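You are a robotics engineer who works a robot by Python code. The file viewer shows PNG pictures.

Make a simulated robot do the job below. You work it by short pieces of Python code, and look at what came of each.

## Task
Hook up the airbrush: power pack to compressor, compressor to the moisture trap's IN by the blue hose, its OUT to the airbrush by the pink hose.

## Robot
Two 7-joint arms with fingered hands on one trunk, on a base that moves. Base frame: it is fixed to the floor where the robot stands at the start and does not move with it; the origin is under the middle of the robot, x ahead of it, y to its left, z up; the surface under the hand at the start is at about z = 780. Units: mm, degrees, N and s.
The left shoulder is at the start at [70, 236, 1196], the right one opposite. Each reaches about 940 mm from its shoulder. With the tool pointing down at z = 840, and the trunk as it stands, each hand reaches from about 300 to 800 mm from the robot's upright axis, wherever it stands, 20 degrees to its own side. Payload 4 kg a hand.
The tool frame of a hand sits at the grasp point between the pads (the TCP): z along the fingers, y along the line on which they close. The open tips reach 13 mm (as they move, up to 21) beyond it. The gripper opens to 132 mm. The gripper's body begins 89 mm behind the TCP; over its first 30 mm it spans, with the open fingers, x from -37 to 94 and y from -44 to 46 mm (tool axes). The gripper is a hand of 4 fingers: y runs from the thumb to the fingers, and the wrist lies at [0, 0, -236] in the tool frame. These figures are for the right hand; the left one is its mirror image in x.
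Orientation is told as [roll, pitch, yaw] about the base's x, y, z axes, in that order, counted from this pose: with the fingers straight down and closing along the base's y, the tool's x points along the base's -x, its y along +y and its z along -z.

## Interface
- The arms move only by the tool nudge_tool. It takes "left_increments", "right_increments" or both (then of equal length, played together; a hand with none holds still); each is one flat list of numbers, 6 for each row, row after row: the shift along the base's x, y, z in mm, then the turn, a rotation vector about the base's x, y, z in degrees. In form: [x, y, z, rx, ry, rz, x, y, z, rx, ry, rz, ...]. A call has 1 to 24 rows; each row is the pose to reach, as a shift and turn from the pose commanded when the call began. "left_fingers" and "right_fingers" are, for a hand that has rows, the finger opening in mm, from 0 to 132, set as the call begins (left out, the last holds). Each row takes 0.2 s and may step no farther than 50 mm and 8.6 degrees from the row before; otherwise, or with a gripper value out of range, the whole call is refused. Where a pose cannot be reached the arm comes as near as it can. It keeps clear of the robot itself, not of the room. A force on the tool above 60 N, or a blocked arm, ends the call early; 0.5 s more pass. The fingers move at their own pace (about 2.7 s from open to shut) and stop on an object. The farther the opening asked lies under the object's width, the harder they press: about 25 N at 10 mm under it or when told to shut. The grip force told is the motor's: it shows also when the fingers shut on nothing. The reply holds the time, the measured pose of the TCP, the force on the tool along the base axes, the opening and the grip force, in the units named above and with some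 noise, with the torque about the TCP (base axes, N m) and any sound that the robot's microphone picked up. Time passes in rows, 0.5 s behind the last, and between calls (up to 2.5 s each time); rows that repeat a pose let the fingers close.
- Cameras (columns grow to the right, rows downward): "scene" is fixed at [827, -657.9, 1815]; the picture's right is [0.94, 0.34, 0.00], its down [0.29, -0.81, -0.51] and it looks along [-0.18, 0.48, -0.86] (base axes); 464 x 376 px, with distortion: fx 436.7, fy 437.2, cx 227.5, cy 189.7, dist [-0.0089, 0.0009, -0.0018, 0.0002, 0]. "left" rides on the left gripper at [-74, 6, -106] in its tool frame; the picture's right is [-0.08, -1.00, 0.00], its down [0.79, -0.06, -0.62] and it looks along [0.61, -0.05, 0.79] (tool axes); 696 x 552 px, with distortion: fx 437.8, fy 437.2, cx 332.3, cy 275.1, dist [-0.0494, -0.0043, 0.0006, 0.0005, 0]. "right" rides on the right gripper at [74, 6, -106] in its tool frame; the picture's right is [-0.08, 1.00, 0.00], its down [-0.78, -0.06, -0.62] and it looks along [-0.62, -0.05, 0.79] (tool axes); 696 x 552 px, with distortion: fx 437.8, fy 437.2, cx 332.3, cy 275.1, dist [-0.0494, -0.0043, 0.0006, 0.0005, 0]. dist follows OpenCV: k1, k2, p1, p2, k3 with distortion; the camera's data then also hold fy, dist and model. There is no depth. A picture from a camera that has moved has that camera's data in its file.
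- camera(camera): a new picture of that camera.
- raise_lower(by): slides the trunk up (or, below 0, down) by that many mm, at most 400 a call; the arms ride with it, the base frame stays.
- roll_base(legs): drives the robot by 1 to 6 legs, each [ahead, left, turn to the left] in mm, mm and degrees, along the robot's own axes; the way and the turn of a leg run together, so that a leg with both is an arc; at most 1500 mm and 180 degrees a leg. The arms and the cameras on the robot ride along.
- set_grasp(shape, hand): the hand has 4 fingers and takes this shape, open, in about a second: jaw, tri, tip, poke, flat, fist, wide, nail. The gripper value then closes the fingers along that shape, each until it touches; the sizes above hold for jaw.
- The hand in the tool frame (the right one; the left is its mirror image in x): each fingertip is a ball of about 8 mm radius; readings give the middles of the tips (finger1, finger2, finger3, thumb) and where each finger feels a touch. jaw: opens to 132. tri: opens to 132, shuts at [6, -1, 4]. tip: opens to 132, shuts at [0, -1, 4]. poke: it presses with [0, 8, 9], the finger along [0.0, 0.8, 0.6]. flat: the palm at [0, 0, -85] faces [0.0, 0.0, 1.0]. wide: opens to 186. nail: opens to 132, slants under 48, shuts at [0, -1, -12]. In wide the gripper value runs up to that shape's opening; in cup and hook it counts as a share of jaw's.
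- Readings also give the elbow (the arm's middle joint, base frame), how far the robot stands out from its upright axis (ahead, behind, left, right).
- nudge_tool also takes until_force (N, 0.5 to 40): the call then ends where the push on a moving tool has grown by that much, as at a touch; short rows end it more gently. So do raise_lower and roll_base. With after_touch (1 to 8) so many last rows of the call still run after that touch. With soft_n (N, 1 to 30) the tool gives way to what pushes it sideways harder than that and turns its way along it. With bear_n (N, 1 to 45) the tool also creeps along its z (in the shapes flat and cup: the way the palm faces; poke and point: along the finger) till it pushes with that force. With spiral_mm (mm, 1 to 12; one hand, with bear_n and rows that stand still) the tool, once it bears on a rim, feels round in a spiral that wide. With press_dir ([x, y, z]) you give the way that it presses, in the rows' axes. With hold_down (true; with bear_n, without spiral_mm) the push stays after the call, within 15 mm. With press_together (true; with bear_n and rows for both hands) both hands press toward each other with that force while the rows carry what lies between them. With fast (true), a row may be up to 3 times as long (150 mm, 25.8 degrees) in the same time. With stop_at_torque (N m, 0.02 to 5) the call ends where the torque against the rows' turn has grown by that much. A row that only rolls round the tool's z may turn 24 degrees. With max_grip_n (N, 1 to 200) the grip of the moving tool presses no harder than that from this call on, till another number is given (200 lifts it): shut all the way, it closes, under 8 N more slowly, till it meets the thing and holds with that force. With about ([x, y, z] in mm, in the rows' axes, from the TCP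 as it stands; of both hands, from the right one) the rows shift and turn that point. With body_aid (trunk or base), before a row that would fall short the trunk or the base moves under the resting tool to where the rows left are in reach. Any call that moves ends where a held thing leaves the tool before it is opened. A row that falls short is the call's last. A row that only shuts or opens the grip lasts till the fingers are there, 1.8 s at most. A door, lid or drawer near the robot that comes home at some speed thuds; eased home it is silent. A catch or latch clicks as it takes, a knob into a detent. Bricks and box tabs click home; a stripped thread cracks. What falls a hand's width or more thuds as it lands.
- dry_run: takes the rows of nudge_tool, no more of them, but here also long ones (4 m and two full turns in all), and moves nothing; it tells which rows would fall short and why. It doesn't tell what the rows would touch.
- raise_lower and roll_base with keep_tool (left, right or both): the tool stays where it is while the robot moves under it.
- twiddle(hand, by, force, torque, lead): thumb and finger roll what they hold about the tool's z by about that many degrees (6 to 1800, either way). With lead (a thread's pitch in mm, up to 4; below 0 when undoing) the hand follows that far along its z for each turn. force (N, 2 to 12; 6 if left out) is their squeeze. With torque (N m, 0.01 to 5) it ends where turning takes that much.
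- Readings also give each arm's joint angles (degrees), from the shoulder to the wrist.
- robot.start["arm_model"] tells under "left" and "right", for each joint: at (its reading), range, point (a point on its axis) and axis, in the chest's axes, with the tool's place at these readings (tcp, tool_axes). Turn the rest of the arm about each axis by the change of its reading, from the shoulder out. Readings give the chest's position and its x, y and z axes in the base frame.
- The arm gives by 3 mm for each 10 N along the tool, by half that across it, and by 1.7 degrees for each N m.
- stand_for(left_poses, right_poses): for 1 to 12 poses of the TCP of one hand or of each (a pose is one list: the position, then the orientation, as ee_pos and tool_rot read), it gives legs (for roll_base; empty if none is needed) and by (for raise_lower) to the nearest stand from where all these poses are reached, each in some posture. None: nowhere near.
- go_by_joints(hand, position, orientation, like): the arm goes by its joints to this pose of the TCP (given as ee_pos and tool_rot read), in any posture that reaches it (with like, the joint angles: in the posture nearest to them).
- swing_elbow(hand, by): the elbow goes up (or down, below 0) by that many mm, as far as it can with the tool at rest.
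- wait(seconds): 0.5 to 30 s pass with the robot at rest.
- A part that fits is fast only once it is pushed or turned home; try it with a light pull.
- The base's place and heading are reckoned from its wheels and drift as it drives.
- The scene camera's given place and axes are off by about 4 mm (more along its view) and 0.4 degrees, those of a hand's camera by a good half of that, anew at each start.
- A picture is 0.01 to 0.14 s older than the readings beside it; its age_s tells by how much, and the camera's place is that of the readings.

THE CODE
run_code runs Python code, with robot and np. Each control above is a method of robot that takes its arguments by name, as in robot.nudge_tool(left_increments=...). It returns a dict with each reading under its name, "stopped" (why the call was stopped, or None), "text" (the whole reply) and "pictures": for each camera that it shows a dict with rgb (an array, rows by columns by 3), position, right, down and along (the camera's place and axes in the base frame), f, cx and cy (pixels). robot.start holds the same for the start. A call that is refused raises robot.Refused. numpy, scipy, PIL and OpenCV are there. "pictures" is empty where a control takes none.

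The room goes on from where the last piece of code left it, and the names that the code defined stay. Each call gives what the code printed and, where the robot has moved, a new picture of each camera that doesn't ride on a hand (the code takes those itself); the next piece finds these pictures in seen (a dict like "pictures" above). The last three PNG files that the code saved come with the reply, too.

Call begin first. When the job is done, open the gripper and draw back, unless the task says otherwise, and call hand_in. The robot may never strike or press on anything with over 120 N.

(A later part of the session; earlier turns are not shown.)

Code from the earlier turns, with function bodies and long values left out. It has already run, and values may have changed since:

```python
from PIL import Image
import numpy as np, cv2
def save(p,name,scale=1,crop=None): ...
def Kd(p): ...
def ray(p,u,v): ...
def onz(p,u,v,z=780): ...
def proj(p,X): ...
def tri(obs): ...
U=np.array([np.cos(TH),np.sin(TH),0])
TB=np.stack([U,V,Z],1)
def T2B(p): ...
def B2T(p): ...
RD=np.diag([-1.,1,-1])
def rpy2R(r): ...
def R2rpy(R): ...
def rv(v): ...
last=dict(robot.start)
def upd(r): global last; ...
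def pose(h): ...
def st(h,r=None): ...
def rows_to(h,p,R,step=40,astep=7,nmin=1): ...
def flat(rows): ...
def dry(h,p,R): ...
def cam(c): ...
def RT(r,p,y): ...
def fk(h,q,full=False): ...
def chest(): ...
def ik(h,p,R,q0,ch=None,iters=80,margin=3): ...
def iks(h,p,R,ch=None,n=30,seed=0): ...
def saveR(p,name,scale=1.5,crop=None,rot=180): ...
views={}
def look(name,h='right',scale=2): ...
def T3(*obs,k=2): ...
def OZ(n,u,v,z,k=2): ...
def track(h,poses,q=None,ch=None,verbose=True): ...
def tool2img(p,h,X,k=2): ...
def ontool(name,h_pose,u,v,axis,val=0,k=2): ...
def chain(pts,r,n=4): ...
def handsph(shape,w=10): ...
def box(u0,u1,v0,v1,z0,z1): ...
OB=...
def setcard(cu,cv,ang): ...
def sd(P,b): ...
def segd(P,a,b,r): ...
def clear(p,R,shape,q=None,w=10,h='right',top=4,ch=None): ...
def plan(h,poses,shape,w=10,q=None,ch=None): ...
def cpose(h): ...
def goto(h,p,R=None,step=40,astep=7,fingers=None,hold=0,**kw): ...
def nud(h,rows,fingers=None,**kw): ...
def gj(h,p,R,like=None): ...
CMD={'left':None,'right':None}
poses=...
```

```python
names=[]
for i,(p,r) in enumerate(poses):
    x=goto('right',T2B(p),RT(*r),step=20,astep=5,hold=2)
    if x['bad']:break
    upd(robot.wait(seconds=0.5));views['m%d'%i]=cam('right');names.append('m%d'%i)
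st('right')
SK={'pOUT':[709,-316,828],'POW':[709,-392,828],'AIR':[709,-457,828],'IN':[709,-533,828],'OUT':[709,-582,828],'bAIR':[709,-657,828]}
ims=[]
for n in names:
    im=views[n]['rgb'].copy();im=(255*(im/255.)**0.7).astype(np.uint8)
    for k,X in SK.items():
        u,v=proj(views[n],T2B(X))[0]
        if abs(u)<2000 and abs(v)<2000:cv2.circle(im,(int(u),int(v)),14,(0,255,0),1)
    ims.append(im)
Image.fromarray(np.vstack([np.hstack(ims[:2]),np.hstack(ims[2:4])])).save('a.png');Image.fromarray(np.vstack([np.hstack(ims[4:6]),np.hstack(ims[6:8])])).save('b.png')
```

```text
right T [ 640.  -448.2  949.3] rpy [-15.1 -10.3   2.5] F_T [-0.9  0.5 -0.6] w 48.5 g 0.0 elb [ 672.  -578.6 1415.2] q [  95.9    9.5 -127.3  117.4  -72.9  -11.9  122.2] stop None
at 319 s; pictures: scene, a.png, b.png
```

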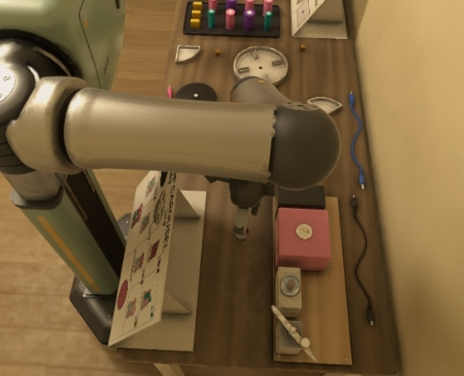

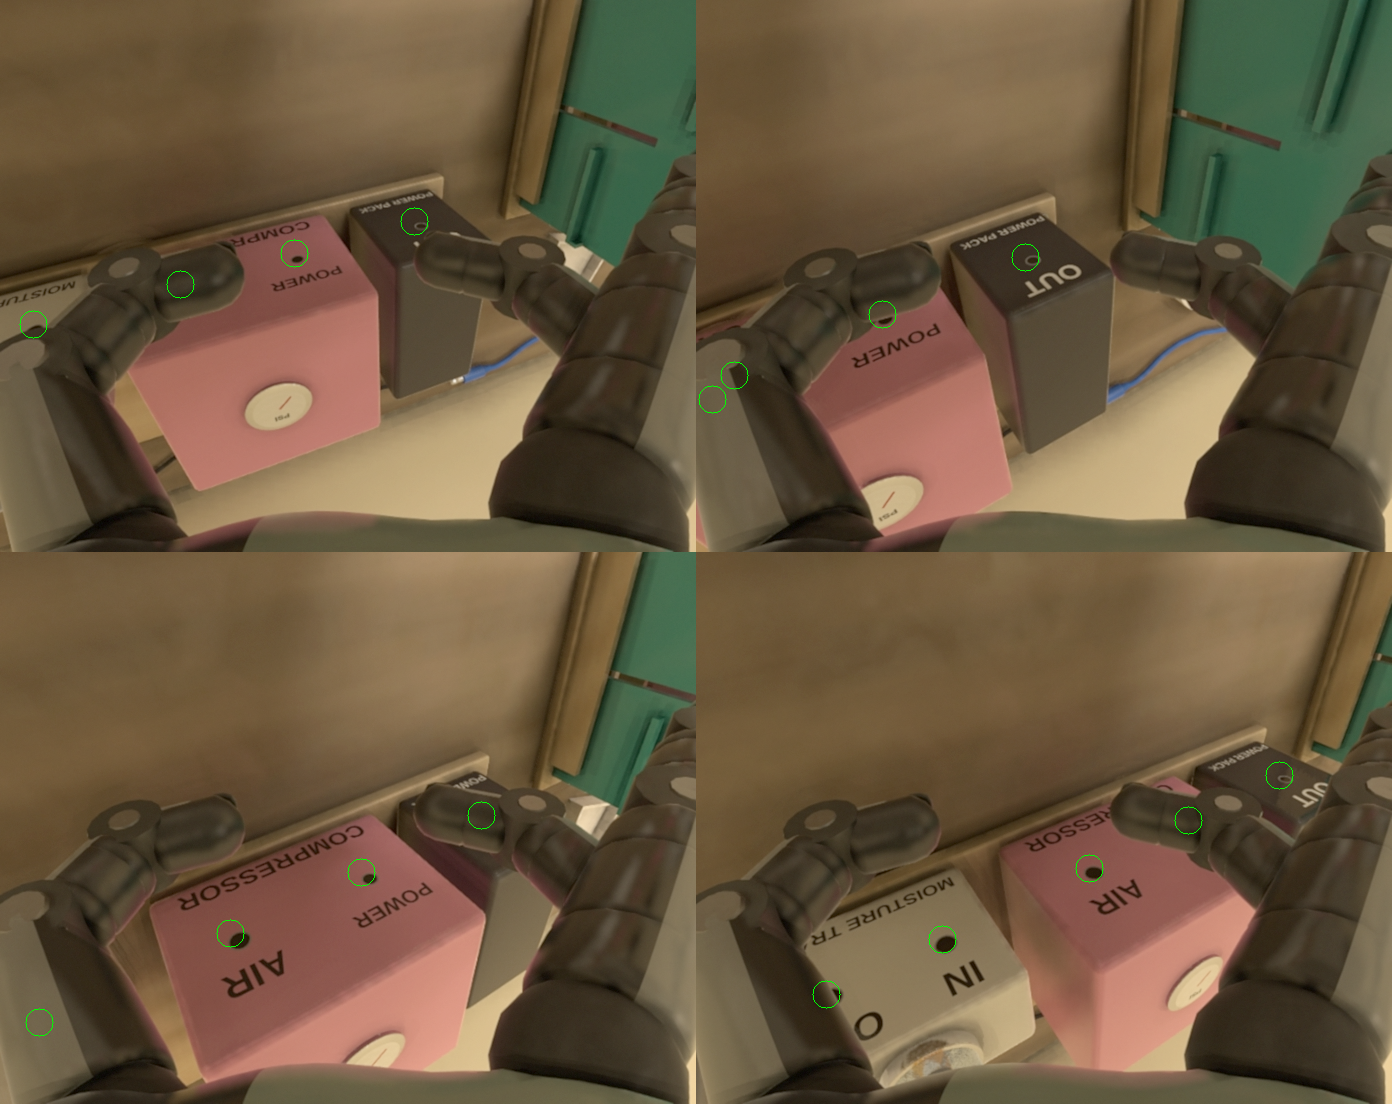

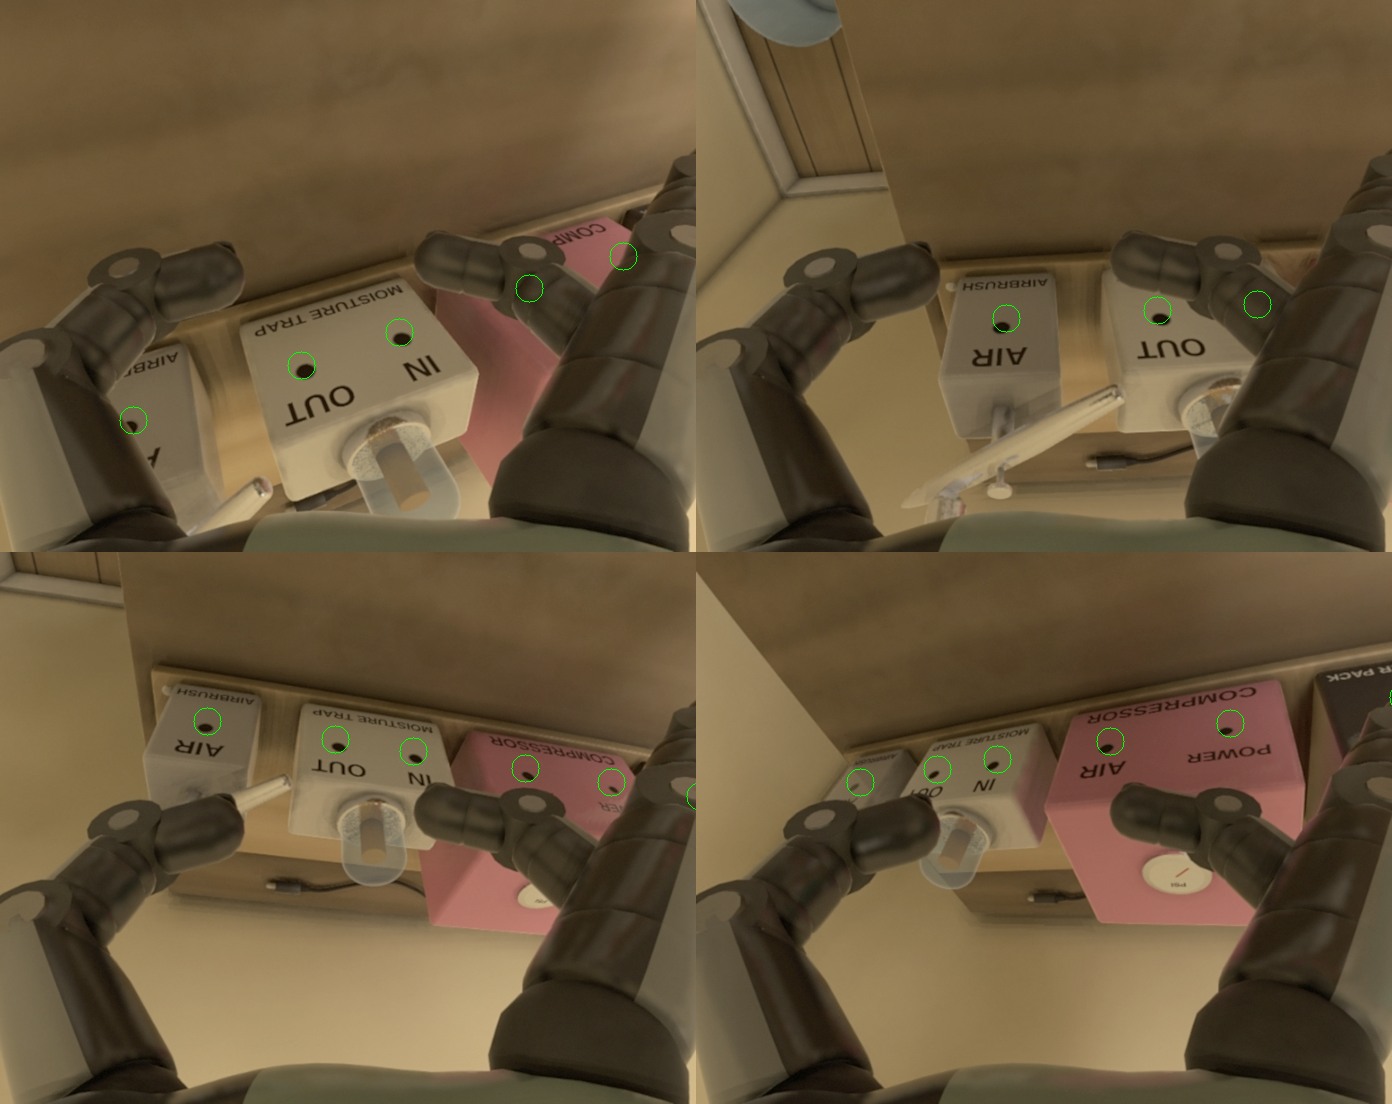

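```python
from scipy.optimize import least_squares
def blob(p,u,v,r=13):
    g=p['rgb'].astype(float).sum(2);u0,v0=int(round(u)),int(round(v))
    w=g[v0-r:v0+r+1,u0-r:u0+r+1];c=w[r-1:r+2,r-1:r+2].min();bg=np.percentile(w,70)
    m=(w<(c+bg)/2).astype(np.uint8);n,lab=cv2.connectedComponents(m);l=lab[r,r]
    if l==0:return (u,v)
    mm=cv2.dilate((lab==l).astype(np.uint8),np.ones((3,3)));wt=np.clip((bg-w)/(bg-c),0,1)*mm
    yy,xx=np.mgrid[-r:r+1,-r:r+1];return (u0+(wt*xx).sum()/wt.sum(),v0+(wt*yy).sum()/wt.sum())
O=[('m0','POW',297,259),('m0','pOUT',421,226),('m1','pOUT',1032-696,260),('m2','AIR',239,940-552),('m2','POW',370,878-552),('m3','IN',945-696,944-552),('m3','AIR',1093-696,873-552),('m3','pOUT',1285-696,779-552),
('m4','OUT',305,371),('m4','IN',402,339),('m5','bAIR',1002-696,327),('m5','OUT',1160-696,319),('m6','bAIR',205,727-552),('m6','OUT',339,747-552),('m6','IN',416,758-552),('m6','AIR',528,776-552),('m6','POW',614,790-552),
('m7','OUT',933-696,775-552),('m7','IN',992-696,765-552),('m7','AIR',1106-696,748-552),('m7','POW',1226-696,730-552),
('w1','AIR',268,283),('w1','POW',394,275),('w1','OUT',42,297),('w2','OUT',342,294),
('v3','bAIR',140,150),('v3','OUT',225,142),('v3','IN',278,138),('v3','AIR',366,131),('v3','POW',440,126),('v3','pOUT',531.5,120)]
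O2=[(n,k)+(blob(views[n],u,v) if k!='pOUT' else (u,v)) for n,k,u,v in O]
print(np.array([[a[2]-b[2],a[3]-b[3]] for a,b in zip(O,O2)]).T)
def corr(p,x):
    M=np.stack([p['right'],p['down'],p['along']],1);q=dict(p);Uu,_,Vt=np.linalg.svd(M);M=Uu@Vt
    q['position']=np.array(p['position'])+M@x[:3];M2=M@rv(x[3:6]);q['right'],q['down'],q['along']=M2.T;return q
ks=list(SK);vs=sorted({o[0] for o in O2})
def res(x):
    r=[];X=x[6:24].reshape(6,3);dv=x[24:].reshape(-1,6)
    for n,k,u,v in O2:
        r+=list((proj(corr(views[n],x[:6]+dv[vs.index(n)]),T2B(X[ks.index(k)]))[0]-[u,v])/(0.4 if k!='pOUT' else 0.8))
    return np.r_[r,x[:3]/2.3,x[3:6]/0.25,(dv/[.5,.5,.5,.1,.1,.1]).ravel()]
x0=np.r_[np.zeros(6),np.ravel(list(SK.values())),np.zeros(6*len(vs))]
sol=least_squares(res,x0);np.set_printoptions(precision=2)
cov=np.sqrt(np.diag(np.linalg.inv(sol.jac.T@sol.jac)))
print(sol.x[:6],cov[:6],2*sol.cost);print(np.c_[sol.x[6:24].reshape(6,3),cov[6:24].reshape(6,3)]);print(sol.x[24:].reshape(-1,6))
CC=sol.x[:6].copy();SK={k:sol.x[6+3*i:9+3*i].copy() for i,k in enumerate(ks)}
```

```text
[[ 0.1  0.   0.  -0.2  0.5 -0.4 -0.4  0.  -0.1  0.3  1.1 -0.6 -0.   0.6  0.8  0.3  0.9 -0.3 -0.4  0.1  0.6 -0.1  0.1  0.5  0.4  0.1  0.4 -0.3  0.4
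  -0.1  0. ]
 [ 0.   0.   0.  -0.2 -0.5  0.2  0.5  0.  -0.   0.1 -0.4  0.  -0.5  0.2 -0.3  0.4  0.7  0.6 -0.3 -0.2 -0.8  0.4  0.3  0.3  0.2  0.2 -0.2  0.2  0.
   0.3  0. ]]
[ 0.77 -0.44 -3.75  0.19  0.07 -0.19] [1.11 1.39 1.05 0.14 0.17 0.12] 27.534719205215318
[[ 706.51 -313.81  834.36    1.65    1.11    1.3 ]
 [ 706.57 -391.89  834.2     1.5     0.92    0.98]
 [ 706.67 -456.13  834.03    1.44    1.01    0.93]
 [ 706.62 -532.18  834.02    1.44    1.07    1.03]
 [ 706.61 -580.29  834.01    1.48    1.07    1.12]
 [ 707.18 -658.53  833.34    1.67    1.13    1.54]]
[[-0.2  -0.3   0.05  0.05 -0.04 -0.01]
 [ 0.18  0.17  0.   -0.03  0.03  0.  ]
 [-1.   -0.18  0.11  0.02 -0.14  0.03]
 [ 0.58  0.22 -0.18 -0.02  0.09 -0.03]
 [ 0.44 -0.02  0.09  0.01  0.06 -0.01]
 [-0.02 -0.59  0.3   0.09 -0.01 -0.01]
 [-0.4   0.07 -0.34 -0.   -0.04 -0.01]
 [ 0.24  0.04  0.01 -0.01  0.05  0.  ]
 [-0.04  0.09 -0.27  0.   -0.03  0.03]
 [-0.25  0.28  0.06 -0.04 -0.03 -0.01]
 [ 0.51  0.19 -0.02 -0.03  0.08 -0.  ]]
at 319 s; pictures: none, as the robot has not moved
```

```python
np.set_printoptions(precision=1)
for n in list(views):
    if n[0] in 'vwmkc' or n=='p3':
        if not views[n].get('cc'):views[n]=corr(views[n],CC);views[n]['cc']=True
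def look(name,h='right',scale=2,gamma=0.75):
    upd(robot.wait(seconds=0.5));p=cam(h)
    if h=='right':p=corr(p,CC);p['cc']=True
    p['tool']=pose(h) if h!='scene' else None
    views[name]=p;im=(255*(p['rgb']/255.)**gamma).astype(np.uint8)
    if scale:save({'rgb':im},name+'.png',scale)
    return p
def OU(n,u,v,uu,k=2):
    o,r=ray(views[n],(u+.5)/k-.5,(v+.5)/k-.5);o=B2T(o);r=B2T(r);return o+r*(uu-o[0])/r[0]
print('comp top edge',OU('w1',660,686,707.5),OU('w1',388,703,708),OU('w1',948,675,708))
print('trap top',OU('w2',592,675,708),OU('w2',989,655,708))
print('pack',OU('m1',1010-696,316,708,1),OU('m1',1112-696,268,708,1))
print('abase',OU('m5',940-696,380,708,1),OU('m5',1061-696,378,708,1))
print('tail',T3(('m5',1112-696,394),('m4',262,488),('w2',270,354),('m6',288,780-552),k=1))
print('trigger',T3(('m5',1000-696,491),('w2',174,449),('v3',120,213.5),k=1))
print('nose',T3(('m5',902-696,506),('v3',87,256),k=1))
print('bowltop',T3(('w2',402,432),('v3',247,198),('m6',374,858-552),k=1))
print('bowl ring',OZ('w2',712,745,866),OZ('w2',873,735,866),OZ('w2',790,690,866))
print('rack',OZ('m1',1138-696,214,786,1),OZ('m2',540,785-552,786,1))
```

```text
comp top edge [ 707.5 -423.9  876.9] [ 708.  -484.4  877.2] [ 708.  -362.3  878.1]
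trap top [ 708.  -603.8  861.6] [ 708.  -510.2  862.7]
pack [ 708.  -342.4  862.8] [ 708.  -283.5  861.1]
abase [ 708.  -684.4  865.3] [ 708.  -630.5  867.1]
tail (array([ 690.2, -610.4,  888.2]), [2.3, 0.3, 0.4, 2.1])
trigger (array([ 732.5, -658.4,  903.8]), [0.6, 1.1, 0.9])
nose (array([ 782.2, -716.2,  887.1]), [0.8, 0.8])
bowltop (array([ 731.3, -555.9,  897.5]), [2.8, 1.9, 1.6])
bowl ring [ 730.8 -576.3  866. ] [ 730.4 -536.4  866. ] [ 712.4 -557.1  866. ]
rack [ 742.3 -198.1  786. ] [ 752.9 -202.3  786. ]
at 319 s; pictures: none, as the robot has not moved
```

```python
OB.update({'pack':box(706.6,826,-343,-283,780,863),'comp':box(706.6,828,-485,-361,780,878),'trap':box(706.6,754,-605,-509,780,862),'abase':box(706.6,756,-685,-630,780,866),'rack':box(568,756,-205,-140,780,975),'board':box(701,870,-700,-272,780,791)})
OB.pop('bowl',None)
BR=[([692,-612,888],[778,-712,888],6),([750,-680,895],[750,-680,918],10),([731,-556,865],[731,-556,886],19),([732,-658,866],[732,-658,904],5)]
setcard(420,-470,-1)
IDLE=['both']
def handsph(shape,w=10):
    S={}
    a=np.radians(np.arange(0,360,20));body=[]
    for z,s in ((-90,.72),(-99,.95),(-110,1),(-122,.93),(-133,.72)):
        body+=[[np.sign(np.cos(t))*abs(np.cos(t))**.8*28*s,1+np.sign(np.sin(t))*abs(np.sin(t))**.8*35*s,z,10] for t in a]
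    S['body']=body+[[0,0,-152,31],[0,0,-180,28],[0,0,-236,39]]
    S['cam']=chain([[40,6,-115],[70,6,-115]],8)+[[81,6,-115,17],[60,6,-135,5]]
    S['blk']=[[-51,0,z,10] for z in (-108,-118,-126)]
    if shape=='poke':
        S['th']=chain([[0,2,5.6],[0,-16,-6],[0,-30,-35],[0,-30,-78]],9.5)
        for x in(-23,0,23):S['f%d'%x]=chain([[x,8,-30],[x,30,-17],[x,56,-36],[x,30,-75]],9.5)
    if shape=='jaw':
        e=w/2-5
        S['th']=chain([[0,-15-e,3],[0,-28-e,-11],[0,-46-e*.5,-38],[0,-32,-78]],9.5)
        for x in(-23,0,23):S['f%d'%x]=chain([[x,13+e,5],[x,28+e,-7],[x,46+e*.5,-34],[x,30,-75]],9)
    if shape=='nail':
        e=w/2-5
        S['th']=chain([[0,-15-e,-12],[0,-33-e,-15],[0,-55-e*.6,-42],[0,-32,-78]],9.5,6)
        S['f0']=chain([[0,13+e,-11],[0,34+e,-11],[0,54+e*.6,-35],[0,33,-72]],9,6)
        for x in(-23,23):
            S['f%d'%x]=[]
            if IDLE[0]!='crept':S['f%d'%x]+=chain([[x,102,-12],[x,86,-22],[x,63,-42],[x,30,-75]],9,6)
            if IDLE[0]!='open':S['f%d'%x]+=chain([[x,80,3],[x,70,-14],[x,55,-38],[x,30,-75]],9,6)
    return {k:np.array(v,float) for k,v in S.items()}
PIN=np.array([0,-1.5,-11.])
def inspose(k,d,phi,th=0,psi=0):
    R=TB@rv([phi,0,0])@rv([0,-th,0])@rv([0,0,psi])@RD
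    return T2B(SK[k]-[d,0,0])-R@PIN,R
for idle in('open','crept'):
    IDLE[0]=idle;print(idle)
    for k in SK:
        out=[]
        for phi in range(-20,61,10):
            c=clear(*inspose(k,21,phi),'nail',top=1)[0];out.append('%d:%d%s/%s'%(phi,c[0],c[1],c[2][:4]))
        print(k,' '.join(out))
IDLE[0]='both'
```

```text
open
pOUT -20:2f-23/rack -10:-2f-23/rack 0:-4f-23/rack 10:-2f-23/rack 20:3f-23/rack 30:8body/comp 40:-1body/comp 50:-10body/comp 60:-15body/comp
POW -20:-11f-23/pack -10:-11f-23/pack 0:-11f-23/pack 10:-11f-23/pack 20:-1f-23/pack 30:7body/comp 40:-2body/comp 50:-10body/comp 60:-14body/comp
AIR -20:-11f-23/comp -10:-11f-23/comp 0:-11f-23/comp 10:-11f-23/comp 20:-11f-23/comp 30:0f-23/comp 40:2body/brus 50:-5body/brus 60:-20blk/brus
IN -20:-11f-23/comp -10:-11f-23/comp 0:-11f-23/comp 10:-11f-23/comp 20:-11f-23/comp 30:-4body/brus 40:-11body/brus 50:-14body/brus 60:-10body/brus
OUT -20:-11f-23/comp -10:-11f-23/comp 0:-11f-23/comp 10:-11f-23/comp 20:-11f-23/comp 30:-7body/brus 40:-9body/brus 50:-9blk/brus 60:-12blk/brus
bAIR -20:-12f-23/trap -10:-12f-23/trap 0:-12f-23/trap 10:-12f-23/trap 20:-9f-23/brus 30:-7f-23/brus 40:-4f-23/brus 50:1f-23/brus 60:6f-23/brus
crept
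pOUT -20:12f0/pack -10:12f0/pack 0:11f-23/pack 10:11f-23/pack 20:12f-23/pack 30:8body/comp 40:-1body/comp 50:-10body/comp 60:-15body/comp
POW -20:-11f-23/pack -10:-11f-23/pack 0:-11f-23/pack 10:-11f-23/pack 20:-11f-23/pack 30:-9f-23/pack 40:-2body/comp 50:-10body/comp 60:-14body/comp
AIR -20:-11f-23/comp -10:-11f-23/comp 0:-11f-23/comp 10:-11f-23/comp 20:-11f-23/comp 30:-11f-23/comp 40:-11f-23/comp 50:-5body/brus 60:-20blk/brus
IN -20:-11f-23/comp -10:-11f-23/comp 0:-11f-23/comp 10:-11f-23/comp 20:-11f-23/comp 30:-11f-23/comp 40:-11body/brus 50:-14body/brus 60:-10body/brus
OUT -20:-11f-23/trap -10:-11f-23/trap 0:-11f-23/trap 10:-11f-23/trap 20:-11f-23/trap 30:-7body/brus 40:-9body/brus 50:-9blk/brus 60:-12blk/brus
bAIR -20:-12f-23/trap -10:-12f-23/trap 0:-12f-23/trap 10:-12f-23/trap 20:-13f-23/brus 30:-14f-23/brus 40:-13f-23/brus 50:-11f-23/brus 60:-6f-23/brus
at 319 s; pictures: none, as the robot has not moved
```

```python
for idle in('open','crept'):
  IDLE[0]=idle;print(idle)
  for th in (10,20,30,45,60):
    out=[]
    for k in SK:
        best=max((clear(*inspose(k,21,phi,th),'nail',top=1)[0][0],phi) for phi in range(-10,91,5))
        out.append('%s:%d@%d'%(k,*best))
    print(th,' '.join(out))
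  for d,psi in ((24,-4),(24,-6),(28,-3),(31,0),(31,-3)):
    out=[]
    for k in SK:
        best=max((clear(*inspose(k,d,phi,0,psi*-1),'nail',top=1)[0][0],phi) for phi in range(-10,61,5))
        out.append('%s:%d@%d'%(k,*best))
    print('d',d,psi,' '.join(out))
IDLE[0]='both'
```

```text
open
10 pOUT:12@35 POW:12@35 AIR:12@40 IN:1@30 OUT:1@30 bAIR:11@65
20 pOUT:12@50 POW:12@50 AIR:12@45 IN:6@30 OUT:8@40 bAIR:11@75
30 pOUT:12@90 POW:12@85 AIR:12@85 IN:12@85 OUT:12@40 bAIR:11@90
45 pOUT:12@90 POW:12@90 AIR:12@90 IN:12@90 OUT:12@65 bAIR:11@90
60 pOUT:12@90 POW:12@90 AIR:12@70 IN:12@90 OUT:12@80 bAIR:11@90
d 24 -4 pOUT:9@30 POW:9@30 AIR:9@35 IN:-1@25 OUT:-1@20 bAIR:10@60
d 24 -6 pOUT:9@30 POW:9@30 AIR:9@35 IN:2@25 OUT:-1@20 bAIR:9@60
d 28 -3 pOUT:10@30 POW:11@30 AIR:10@35 IN:1@25 OUT:1@15 bAIR:11@60
d 31 0 pOUT:11@30 POW:10@30 AIR:10@40 IN:-1@30 OUT:-1@25 bAIR:10@60
d 31 -3 pOUT:10@30 POW:12@30 AIR:11@35 IN:4@25 OUT:4@10 bAIR:12@60
crept
10 pOUT:12@35 POW:6@45 AIR:0@50 IN:-9@55 OUT:0@40 bAIR:8@90
20 pOUT:12@50 POW:11@55 AIR:6@55 IN:-1@70 OUT:5@35 bAIR:9@85
30 pOUT:12@90 POW:12@85 AIR:12@85 IN:12@75 OUT:8@35 bAIR:10@80
45 pOUT:12@90 POW:12@90 AIR:12@90 IN:12@80 OUT:11@35 bAIR:10@80
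60 pOUT:12@90 POW:12@90 AIR:12@70 IN:12@85 OUT:12@35 bAIR:11@90
d 24 -4 pOUT:11@25 POW:1@35 AIR:-1@45 IN:-4@30 OUT:-3@20 bAIR:-5@60
d 24 -6 pOUT:9@30 POW:3@35 AIR:0@45 IN:-1@25 OUT:-1@20 bAIR:-4@60
d 28 -3 pOUT:15@25 POW:3@35 AIR:1@45 IN:-1@25 OUT:0@20 bAIR:-5@60
d 31 0 pOUT:15@-10 POW:4@40 AIR:0@45 IN:-1@30 OUT:-1@25 bAIR:-6@60
d 31 -3 pOUT:16@25 POW:5@35 AIR:4@45 IN:2@25 OUT:3@15 bAIR:-5@60
at 319 s; pictures: none, as the robot has not moved
```

```python
_hs=handsph
def handsph(shape,w=10):
    if shape!='tip':return _hs(shape,w)
    S=_hs('jaw',w);N=_hs('nail',w);S['f23']=N['f23'];S['f-23']=N['f-23'];return S
PIN=np.array([0,-1,4.])
for idle in('open','crept'):
  IDLE[0]=idle;print(idle)
  for th in (15,20,25,30,40):
    for k in SK:
        print(th,k,' '.join('%d:%d'%(phi,clear(*inspose(k,20,phi,th),'tip',top=1)[0][0]) for phi in range(-10,81,10)))
IDLE[0]='both'
```

```text
open
15 pOUT -10:-5 0:-3 10:0 20:6 30:11 40:11 50:11 60:8 70:-10 80:-10
15 POW -10:-7 0:-7 10:1 20:11 30:11 40:11 50:11 60:11 70:5 80:-10
15 AIR -10:-5 0:-6 10:-7 20:3 30:11 40:11 50:8 60:-3 70:-1 80:-10
15 IN -10:-7 0:-7 10:-7 20:3 30:11 40:2 50:-5 60:-7 70:-1 80:-10
15 OUT -10:-7 0:-7 10:-7 20:4 30:11 40:11 50:9 60:5 70:1 80:-1
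15 bAIR -10:-8 0:-8 10:-4 20:-1 30:4 40:10 50:10 60:10 70:10 80:10
20 pOUT -10:-6 0:-3 10:0 20:5 30:11 40:11 50:11 60:11 70:0 80:0
20 POW -10:-5 0:-5 10:3 20:11 30:11 40:11 50:11 60:11 70:8 80:0
20 AIR -10:-3 0:-4 10:-5 20:4 30:11 40:11 50:11 60:8 70:8 80:0
20 IN -10:-5 0:-5 10:-5 20:4 30:11 40:8 50:3 60:0 70:2 80:0
20 OUT -10:-5 0:-5 10:-5 20:6 30:11 40:11 50:10 60:6 70:3 80:2
20 bAIR -10:-6 0:-6 10:-5 20:-1 30:4 40:10 50:10 60:10 70:10 80:10
25 pOUT -10:-6 0:-3 10:-1 20:5 30:11 40:11 50:11 60:11 70:11 80:11
25 POW -10:-3 0:-3 10:5 20:11 30:11 40:11 50:11 60:11 70:11 80:11
25 AIR -10:0 0:-1 10:-3 20:6 30:11 40:11 50:11 60:11 70:11 80:11
25 IN -10:-3 0:-3 10:-3 20:6 30:11 40:11 50:11 60:8 70:8 80:5
25 OUT -10:-3 0:-3 10:-3 20:8 30:11 40:11 50:11 60:8 70:6 80:4
25 bAIR -10:-4 0:-4 10:-4 20:-1 30:4 40:10 50:10 60:10 70:10 80:10
30 pOUT -10:-6 0:-3 10:-1 20:4 30:11 40:11 50:11 60:11 70:11 80:11
30 POW -10:-1 0:-1 10:7 20:11 30:11 40:11 50:11 60:11 70:11 80:11
30 AIR -10:2 0:1 10:-1 20:8 30:10 40:10 50:10 60:10 70:10 80:10
30 IN -10:-1 0:-1 10:-1 20:8 30:10 40:10 50:10 60:10 70:10 80:10
30 OUT -10:-1 0:-1 10:-1 20:10 30:10 40:10 50:10 60:10 70:8 80:6
30 bAIR -10:-1 0:-1 10:-2 20:0 30:5 40:10 50:10 60:10 70:10 80:10
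40 pOUT -10:-6 0:-3 10:-2 20:2 30:9 40:10 50:10 60:10 70:10 80:10
40 POW -10:4 0:4 10:10 20:10 30:10 40:10 50:10 60:10 70:10 80:10
40 AIR -10:5 0:6 10:4 20:10 30:10 40:10 50:10 60:10 70:10 80:10
40 IN -10:4 0:4 10:4 20:10 30:10 40:10 50:10 60:10 70:10 80:10
40 OUT -10:4 0:4 10:4 20:10 30:10 40:10 50:10 60:10 70:10 80:10
40 bAIR -10:3 0:3 10:4 20:3 30:6 40:10 50:10 60:10 70:10 80:10
crept
15 pOUT -10:11 0:11 10:11 20:11 30:11 40:11 50:11 60:8 70:-10 80:-10
15 POW -10:-11 0:-11 10:-11 20:-4 30:9 40:11 50:11 60:11 70:5 80:-10
15 AIR -10:-11 0:-11 10:-11 20:-11 30:-6 40:4 50:8 60:-3 70:-1 80:-10
15 IN -10:-11 0:-11 10:-11 20:-11 30:-6 40:2 50:-5 60:-7 70:-1 80:-10
15 OUT -10:-5 0:-7 10:-7 20:-2 30:6 40:5 50:4 60:1 70:-4 80:-8
15 bAIR -10:-12 0:-12 10:-12 20:-10 30:-8 40:-5 50:-1 60:4 70:9 80:10
20 pOUT -10:11 0:11 10:11 20:11 30:11 40:11 50:11 60:11 70:0 80:0
20 POW -10:-10 0:-10 10:-10 20:-2 30:10 40:11 50:11 60:11 70:8 80:0
20 AIR -10:-10 0:-10 10:-10 20:-10 30:-5 40:6 50:11 60:8 70:8 80:0
20 IN -10:-10 0:-10 10:-10 20:-10 30:-5 40:6 50:3 60:0 70:2 80:0
20 OUT -10:-4 0:-5 10:-7 20:-1 30:9 40:7 50:5 60:2 70:-2 80:-5
20 bAIR -10:-11 0:-11 10:-12 20:-11 30:-8 40:-5 50:0 60:5 70:10 80:10
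25 pOUT -10:11 0:11 10:11 20:11 30:11 40:11 50:11 60:11 70:11 80:11
25 POW -10:-9 0:-9 10:-9 20:0 30:11 40:11 50:11 60:11 70:11 80:11
25 AIR -10:-9 0:-9 10:-9 20:-9 30:-3 40:7 50:11 60:11 70:11 80:11
25 IN -10:-9 0:-9 10:-9 20:-9 30:-3 40:7 50:11 60:8 70:8 80:5
25 OUT -10:-2 0:-4 10:-5 20:1 30:11 40:8 50:6 60:4 70:-1 80:-4
25 bAIR -10:-10 0:-10 10:-12 20:-12 30:-9 40:-4 50:0 60:6 70:10 80:10
30 pOUT -10:11 0:11 10:11 20:11 30:11 40:11 50:11 60:11 70:11 80:11
30 POW -10:-8 0:-8 10:-8 20:2 30:11 40:11 50:11 60:11 70:11 80:11
30 AIR -10:-8 0:-8 10:-8 20:-8 30:-2 40:9 50:10 60:10 70:10 80:10
30 IN -10:-8 0:-8 10:-8 20:-8 30:-2 40:9 50:10 60:10 70:10 80:10
30 OUT -10:-1 0:-2 10:-4 20:2 30:10 40:10 50:8 60:6 70:1 80:-3
30 bAIR -10:-9 0:-9 10:-10 20:-12 30:-9 40:-4 50:1 60:7 70:10 80:10
40 pOUT -10:10 0:10 10:10 20:10 30:10 40:10 50:10 60:10 70:10 80:10
40 POW -10:-6 0:-6 10:-6 20:5 30:10 40:10 50:10 60:10 70:10 80:10
40 AIR -10:-6 0:-6 10:-6 20:-6 30:1 40:10 50:10 60:10 70:10 80:10
40 IN -10:-6 0:-6 10:-6 20:-6 30:1 40:10 50:10 60:10 70:10 80:10
40 OUT -10:2 0:0 10:-2 20:6 30:10 40:10 50:9 60:10 70:7 80:2
40 bAIR -10:-7 0:-7 10:-6 20:-9 30:-9 40:-3 50:3 60:9 70:10 80:10
at 319 s; pictures: none, as the robot has not moved
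```

```python
OB['wall']=box(993,1100,-2000,2000,0,2500)
goto('right',T2B([680,-500,1020]),RT(0,0,0),step=25)
upd(robot.set_grasp(shape='poke',hand='right'))
DR=RT(0,-20,0)
plan('right',[(T2B([800,-560,1020]),RT(0,-10,0)),(T2B([930,-590,980]),DR),(T2B([948,-590,880]),DR),(T2B([948,-590,795]),DR),(T2B([920,-590,795]),DR)],'poke')
goto('right',T2B([800,-560,1020]),RT(0,-10,0));goto('right',T2B([900,-590,980]),RT(0,0,0));st('right');look('k7')
```

```text
[ 800. -560. 1020.] e0 [ 105.   43. -125.  105.  -58.   -4.   60.] [(118, 'th', 'brush'), (127, 'f23', 'brush'), (138, 'f0', 'brush'), (145, 'th', 'comp')]
[ 930. -590.  980.] e0 [  96.   36. -126.   81.  -45.   -4.   46.] [(38, 'f-23', 'wall'), (42, 'blk', 'wall'), (52, 'th', 'wall'), (59, 'f0', 'wall')]
[ 948. -590.  880.] e0 [  84.   28. -127.   64.  -36.   -2.   42.] [(20, 'f-23', 'wall'), (24, 'blk', 'wall'), (34, 'th', 'wall'), (41, 'f0', 'wall')]
[ 948. -590.  795.] e0 [  72.   21. -129.   46.  -29.    3.   40.] [(20, 'f-23', 'wall'), (24, 'blk', 'wall'), (34, 'th', 'wall'), (41, 'f0', 'wall')]
[ 920. -590.  795.] e0 [  74.   26. -128.   57.  -28.   -4.   41.] [(16, 'f23', 'board'), (35, 'cam', 'trap'), (39, 'f0', 'board'), (39, 'th', 'board')]
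right T [ 900.  -591.   980.4] rpy [-0.3  0.  17.3] F_T [-0.1  0.9  0.2] w 0.0 g 0.0 elb [ 645.7 -672.2 1406.1] q [  95.4   26.  -126.1   63.1  -61.2   18.8   40.2] stop None
at 325 s; pictures: scene, k7.png
```

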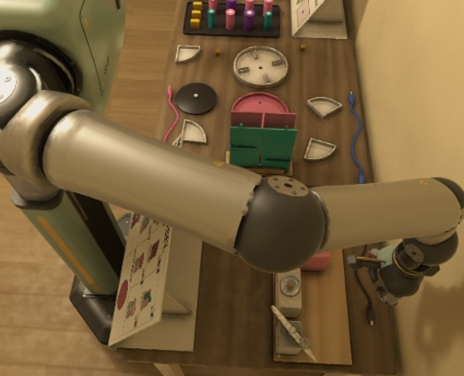

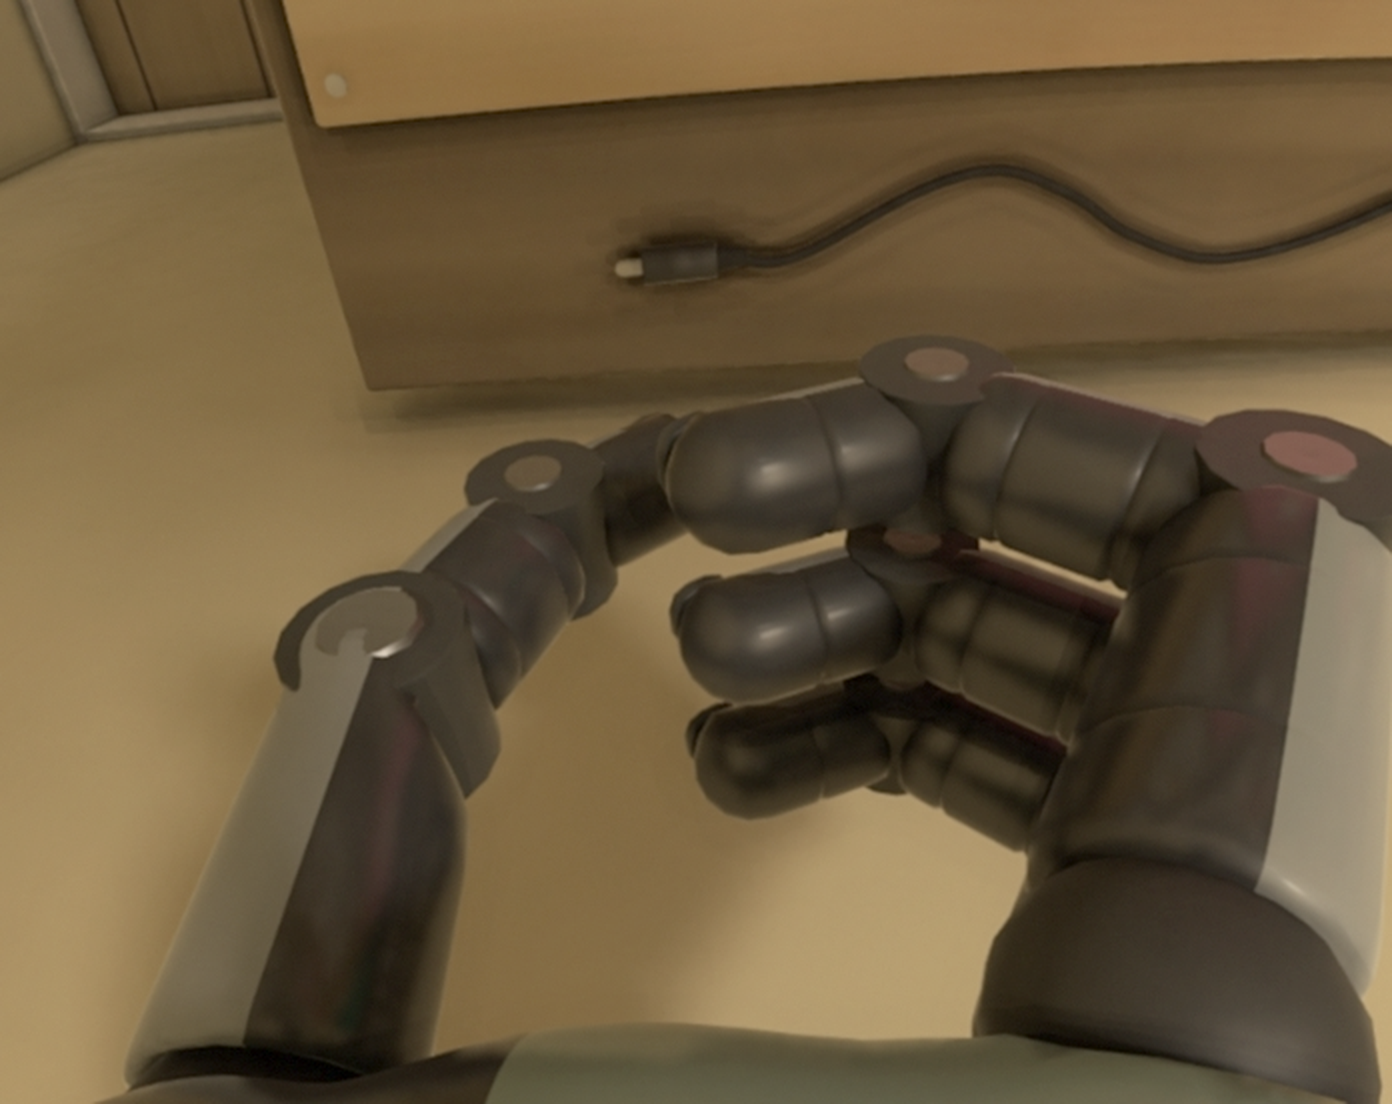

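```python
for n,(u,v,z) in dict(tip=(615,269,785.5),sh=(643,267,785.5),rear=(718,260,785.5),rel=(748,257,785.5),e1=(680,244,785.5),e2=(683,282,785.5),tbl=(368,390,780),tbl2=(1380,330,780),board=(324,127,791),skirt=(120,115,0),skirt2=(80,141,80)).items():print(n,OZ('k7',u,v,z))
DR=RT(0,-16,0)
goto('right',T2B([948,-592,880]),DR,step=20);st('right')
r=goto('right',T2B([948,-592,810]),DR,step=8,until_force=3)
r=goto('right',T2B([948,-592,788]),DR,step=1.5,until_force=2.5);st('right');look('k8',scale=1.3)
```

```text
tip [ 932.1 -610.3  785.5]
sh [ 932.1 -600.4  785.5]
rear [ 931.6 -574.   785.5]
rel [ 931.3 -563.5  785.5]
e1 [ 925.  -586.8  785.5]
e2 [ 938.6 -586.7  785.5]
tbl [ 974.5 -713.2  780. ]
tbl2 [ 975.5 -320.1  780. ]
board [ 876.2 -697.1  791. ]
skirt [  976.3 -1238.4     0. ]
skirt2 [  985.9 -1247.4    80. ]
right T [ 947.4 -592.4  877.9] rpy [ -0.1 -16.   17.4] F_T [ 0.1 -0.   0. ] w 0.0 g 0.2 elb [ 636.7 -677.9 1333.9] q [  81.1   27.2 -121.6   58.4  -42.2    0.8   37.9] stop None
STOP/short stopped in row 11 (right hand): the force on the tool changed by as much as was asked; the commanded pose now lies on the row's line, as far along as the tool got 6.5 0.1 []
right T [ 948.2 -592.4  794.5] rpy [ -0.1 -16.   17.4] F_T [-0.6  0.3  1.1] w 0.0 g 0.2 elb [ 636.3 -632.7 1269.6] q [  71.2   18.8 -125.5   40.7  -34.4    6.8   36.6] stop stopped in row 11 (right hand): the force on the tool changed by as much as was asked; the commanded pose now lies on the row's line, as far along as the tool got
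at 334 s; pictures: scene, k8.png
```

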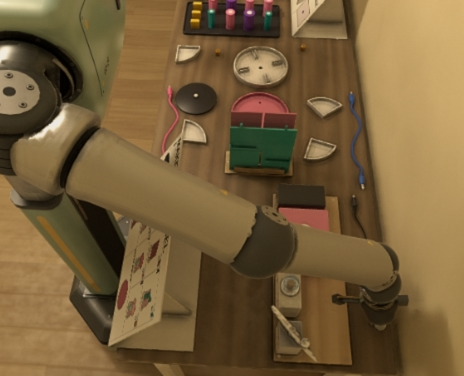

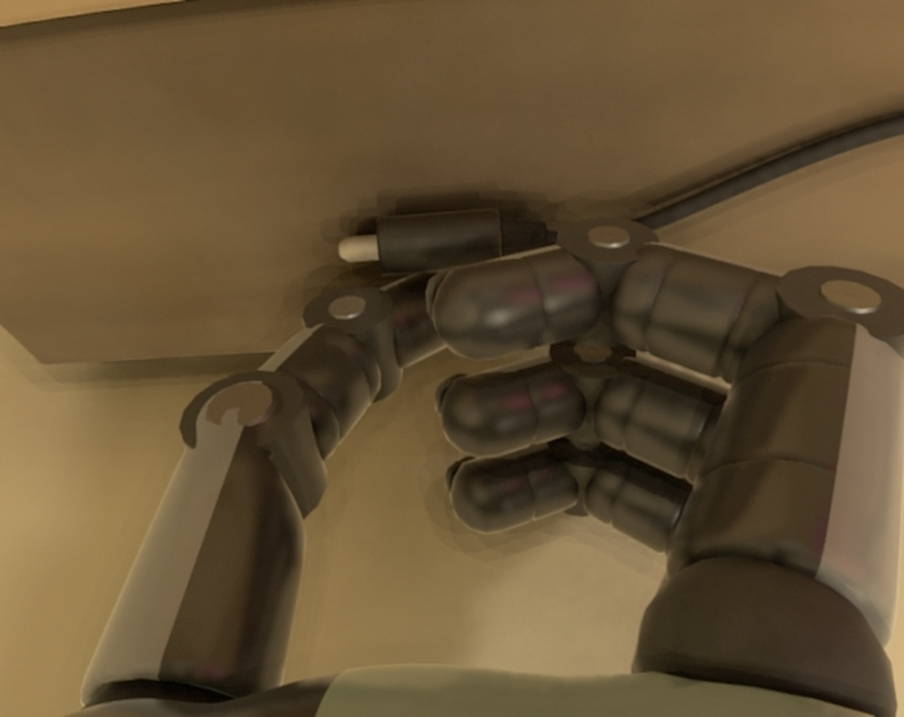

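```python
OB['wall']=box(987,1100,-2000,2000,0,2500);OB['board']=box(701,876,-700,-272,780,791)
goto('right',T2B([925,-591,795.3]),DR,step=3,until_force=8);st('right')
goto('right',T2B([930,-591,800]),DR,step=5)
goto('right',T2B([900,-590,940]),RT(0,0,0),step=20);look('k9',scale=1.5)
```

```text
right T [ 925.2 -589.7  795.9] rpy [ -0.1 -16.   17.3] F_T [ 0.5 -1.1  0.2] w 0.0 g 0.1 elb [ 632.2 -659.5 1281.9] q [  72.8   23.6 -124.3   51.4  -34.5    0.7   38.1] stop None
at 340 s; pictures: scene, k9.png
```

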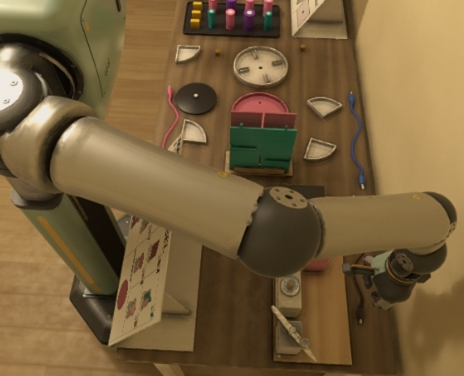

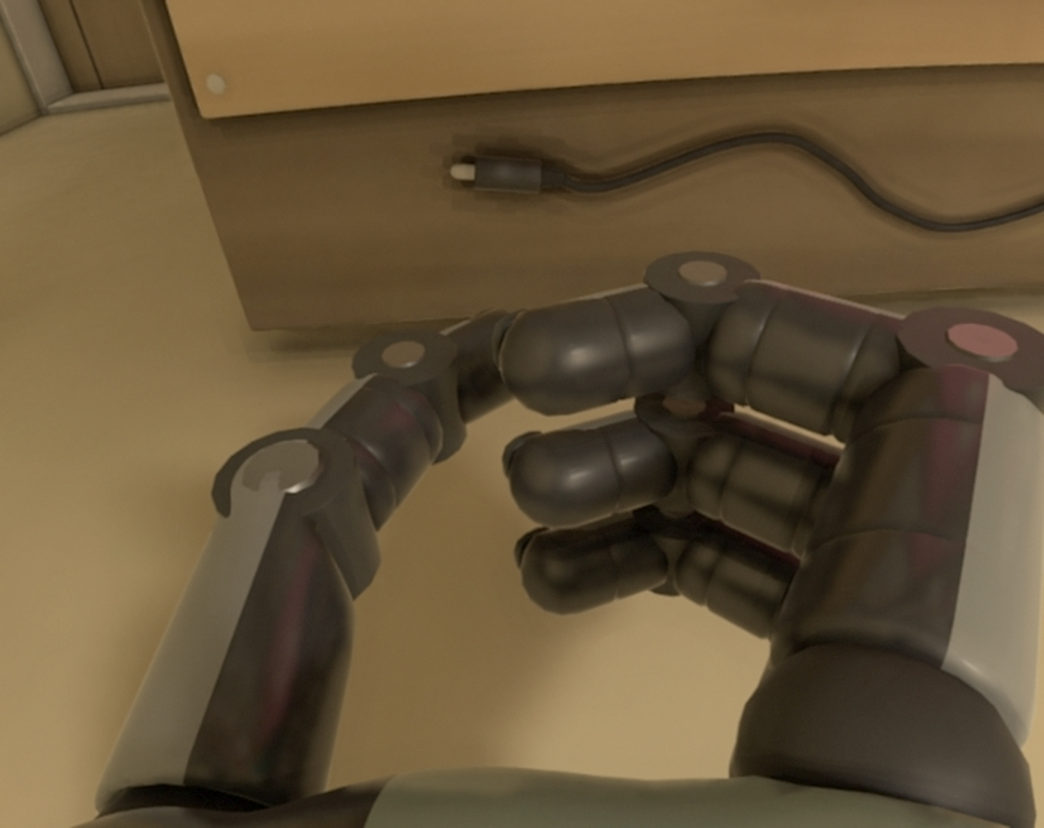

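```python
a=OZ('k9',475,173,785.5,1.5);b=OZ('k9',542,175,785.5,1.5);print(a,b)
goto('right',T2B([870,-590,980]),RT(0,0,0))
upd(robot.set_grasp(shape='tip',hand='right'));nud('right',[[0]*6]*4,24);upd(robot.wait(seconds=1))
def graspR(sh,rear,th,along=-1):
    # plug pointing direction d; along=-1: plug tip along -x of the tool
    d=np.array(sh)-np.array(rear);d[2]=0;d/=np.linalg.norm(d)
    yaw=np.degrees(np.arctan2(d[1],d[0]))+(0 if along<0 else 180);yaw=(yaw+180)%360-180
    return TB@rv([0,0,yaw])@rv([0,-th,0])@RD,d,yaw
R,d,yaw=graspR(a,b,0,1);g=a-d*14;g[2]=788.5;print(yaw,g)
G=T2B(g)-R@PIN
plan('right',[(T2B([880,-590,980]),RT(0,0,45)),(G+[0,0,150],R),(G+[0,0,50],R),(G,R)],'tip',24)
```

```text
[ 906.7 -598.4  785.5] [ 909.4 -571.8  785.5]
84.10262068732789 [ 908.1 -584.5  788.5]
[ 880. -590.  980.] e0 [  99.   28. -131.   70.  -58.   19.   -0.] [(61, 'blk', 'wall'), (62, 'th', 'wall'), (64, 'body', 'wall'), (66, 'fore', 'wall')]
[ 907.1 -584.4  942.5] e0 [  96.   19. -141.   60.  -47.   28.  -36.] [(21, 'th', 'wall'), (36, 'body', 'wall'), (39, 'fore', 'wall'), (65, 'blk', 'wall')]
[ 907.1 -584.4  842.5] e0 [  81.   13. -143.   42.  -41.   30.  -37.] [(21, 'th', 'wall'), (36, 'body', 'wall'), (39, 'f0', 'board'), (39, 'fore', 'wall')]
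[ 907.1 -584.4  792.5] e0 [  68.    6. -144.   19.  -41.   38.  -42.] [(-10, 'f-23', 'board'), (-10, 'f23', 'board'), (-4, 'f0', 'board'), (21, 'th', 'wall')]
at 347 s; pictures: scene
```

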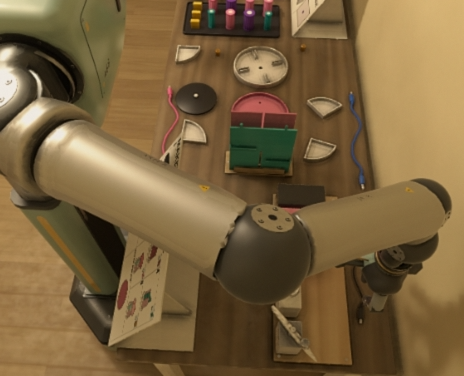

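```python
def trunk(by,**kw):
    r=upd(robot.raise_lower(by=by,**kw));CMD['left']=None;CMD['right']=None;print(r['stopped'],B2T(r['chest position']));return r
goto('right',T2B([880,-590,1020]),RT(0,0,45),fingers=20)
trunk(-50)
G=G+U*1.5
goto('right',G+[0,0,140],R,step=20);st('right')
goto('right',G+[0,0,25],R,step=12,until_force=3);st('right');look('k10',scale=1.5);print(last['right_fingertips'])
```

```text
None [ 256.5 -306.6 1346.4]
right T [ 907.5 -583.   931.9] rpy [ -0.3  -0.2 101.9] F_T [-0.6 -0.  -0.4] w 21.4 g 0.1 elb [ 653.5 -666.5 1362.5] q [  95.8   24.3 -127.5   61.4  -60.1   20.7  -43.8] stop None
right T [ 909.7 -582.9  816. ] rpy [ -0.3  -0.3 101.9] F_T [-0.9  0.4 -0.6] w 21.4 g 0.1 elb [ 652.3 -622.9 1270.7] q [  79.9   17.1 -126.7   42.7  -53.5   20.5  -49.1] stop None
[[23.2, 98.9, -8.9], [0.0, 17.0, 5.5], [-23.1, 101.7, -11.7], [0.3, -20.2, 3.0]]
at 358 s; pictures: scene, k10.png
```

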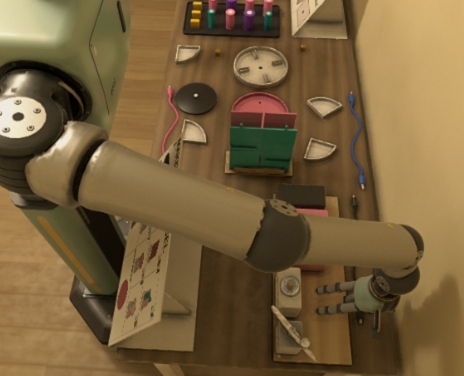

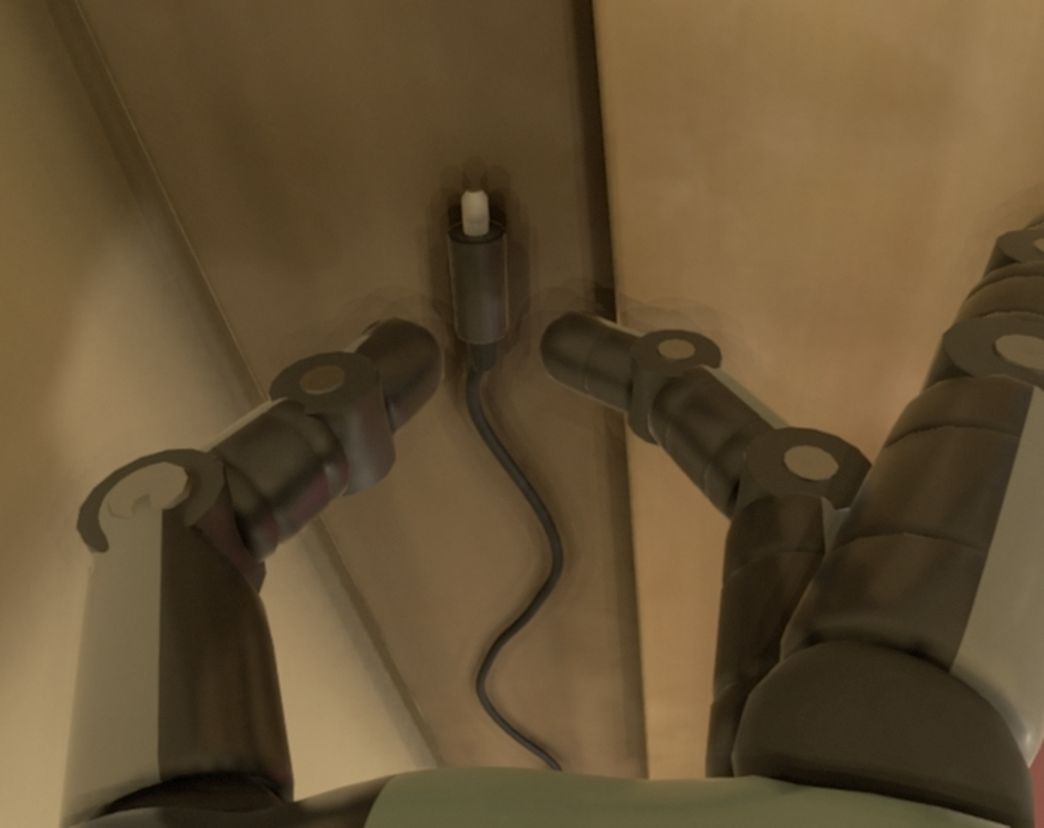

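```python
a=OZ('k10',477,232,785.5,1.5);b=OZ('k10',482,335,785.5,1.5);print(a,b)
R,d,yaw=graspR(a,b,0,1);g=a-d*14;g[2]=788.5;G=T2B(g)-R@PIN;print(yaw,B2T(G))
goto('right',G+[0,0,12],R,step=5)
r=goto('right',G-[0,0,5],R,step=1.5,until_force=2.5);st('right')
p,R_=cpose('right');print(B2T(p))
nud('right',[[0]*6]*4,2);upd(robot.wait(seconds=1.5));st('right');print(last['right_fingertips'],last.get('right_touch'))
goto('right',p+[0,0,30],R,step=6);look('k11',scale=1.5);st('right');print(last['right_fingertips'],last.get('right_touch'))
```

```text
[ 909.5 -602.   785.5] [ 913.3 -575.4  785.5]
81.71130232124108 [ 910.5 -588.   792.5]
STOP/short stopped in row 9 (right hand): the force on the tool changed by as much as was asked; the commanded pose now lies on the row's line, as far along as the tool got 7.2 0.4 []
right T [ 911.  -586.8  794.6] rpy [-0.2 -0.1 99.4] F_T [0.  0.  1.6] w 18.8 g 0.0 elb [ 652.9 -603.1 1246.3] q [  76.1   13.5 -128.5   34.   -52.2   23.9  -48.7] stop stopped in row 9 (right hand): the force on the tool changed by as much as was asked; the commanded pose now lies on the row's line, as far along as the tool got
[ 910.8 -586.9  794.5]
right T [ 907.8 -587.6  796.7] rpy [ 0.5 -0.2 99.4] F_T [-2.   0.3  4.9] w 9.3 g 24.7 elb [ 652.2 -598.5 1247.4] q [  76.    13.  -129.1   33.   -52.7   25.3  -49. ] stop None
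[[23.6, 83.2, 0.9], [0.2, 8.9, 3.7], [-22.5, 83.5, 0.4], [-0.2, -13.5, 3.6]] [[22.1, 83.0, 6.6], [-0.4, 4.5, 4.8], [-22.7, 83.1, 7.2], [-0.1, -6.5, 5.9]]
right T [ 911.2 -586.5  824.4] rpy [-0.1 -0.1 99.4] F_T [-0.1  0.1 -0.6] w 9.6 g 24.7 elb [ 654.9 -624.2 1273.5] q [  80.4   17.6 -125.8   42.6  -54.9   20.3  -47.8] stop None
[[22.6, 77.6, 3.9], [0.2, 8.9, 3.7], [-22.6, 79.0, 4.4], [0.1, -12.2, 2.9]] [None, [0.3, 4.4, 5.8], None, [-0.1, -6.8, 5.1]]
at 367 s; pictures: scene, k11.png
```

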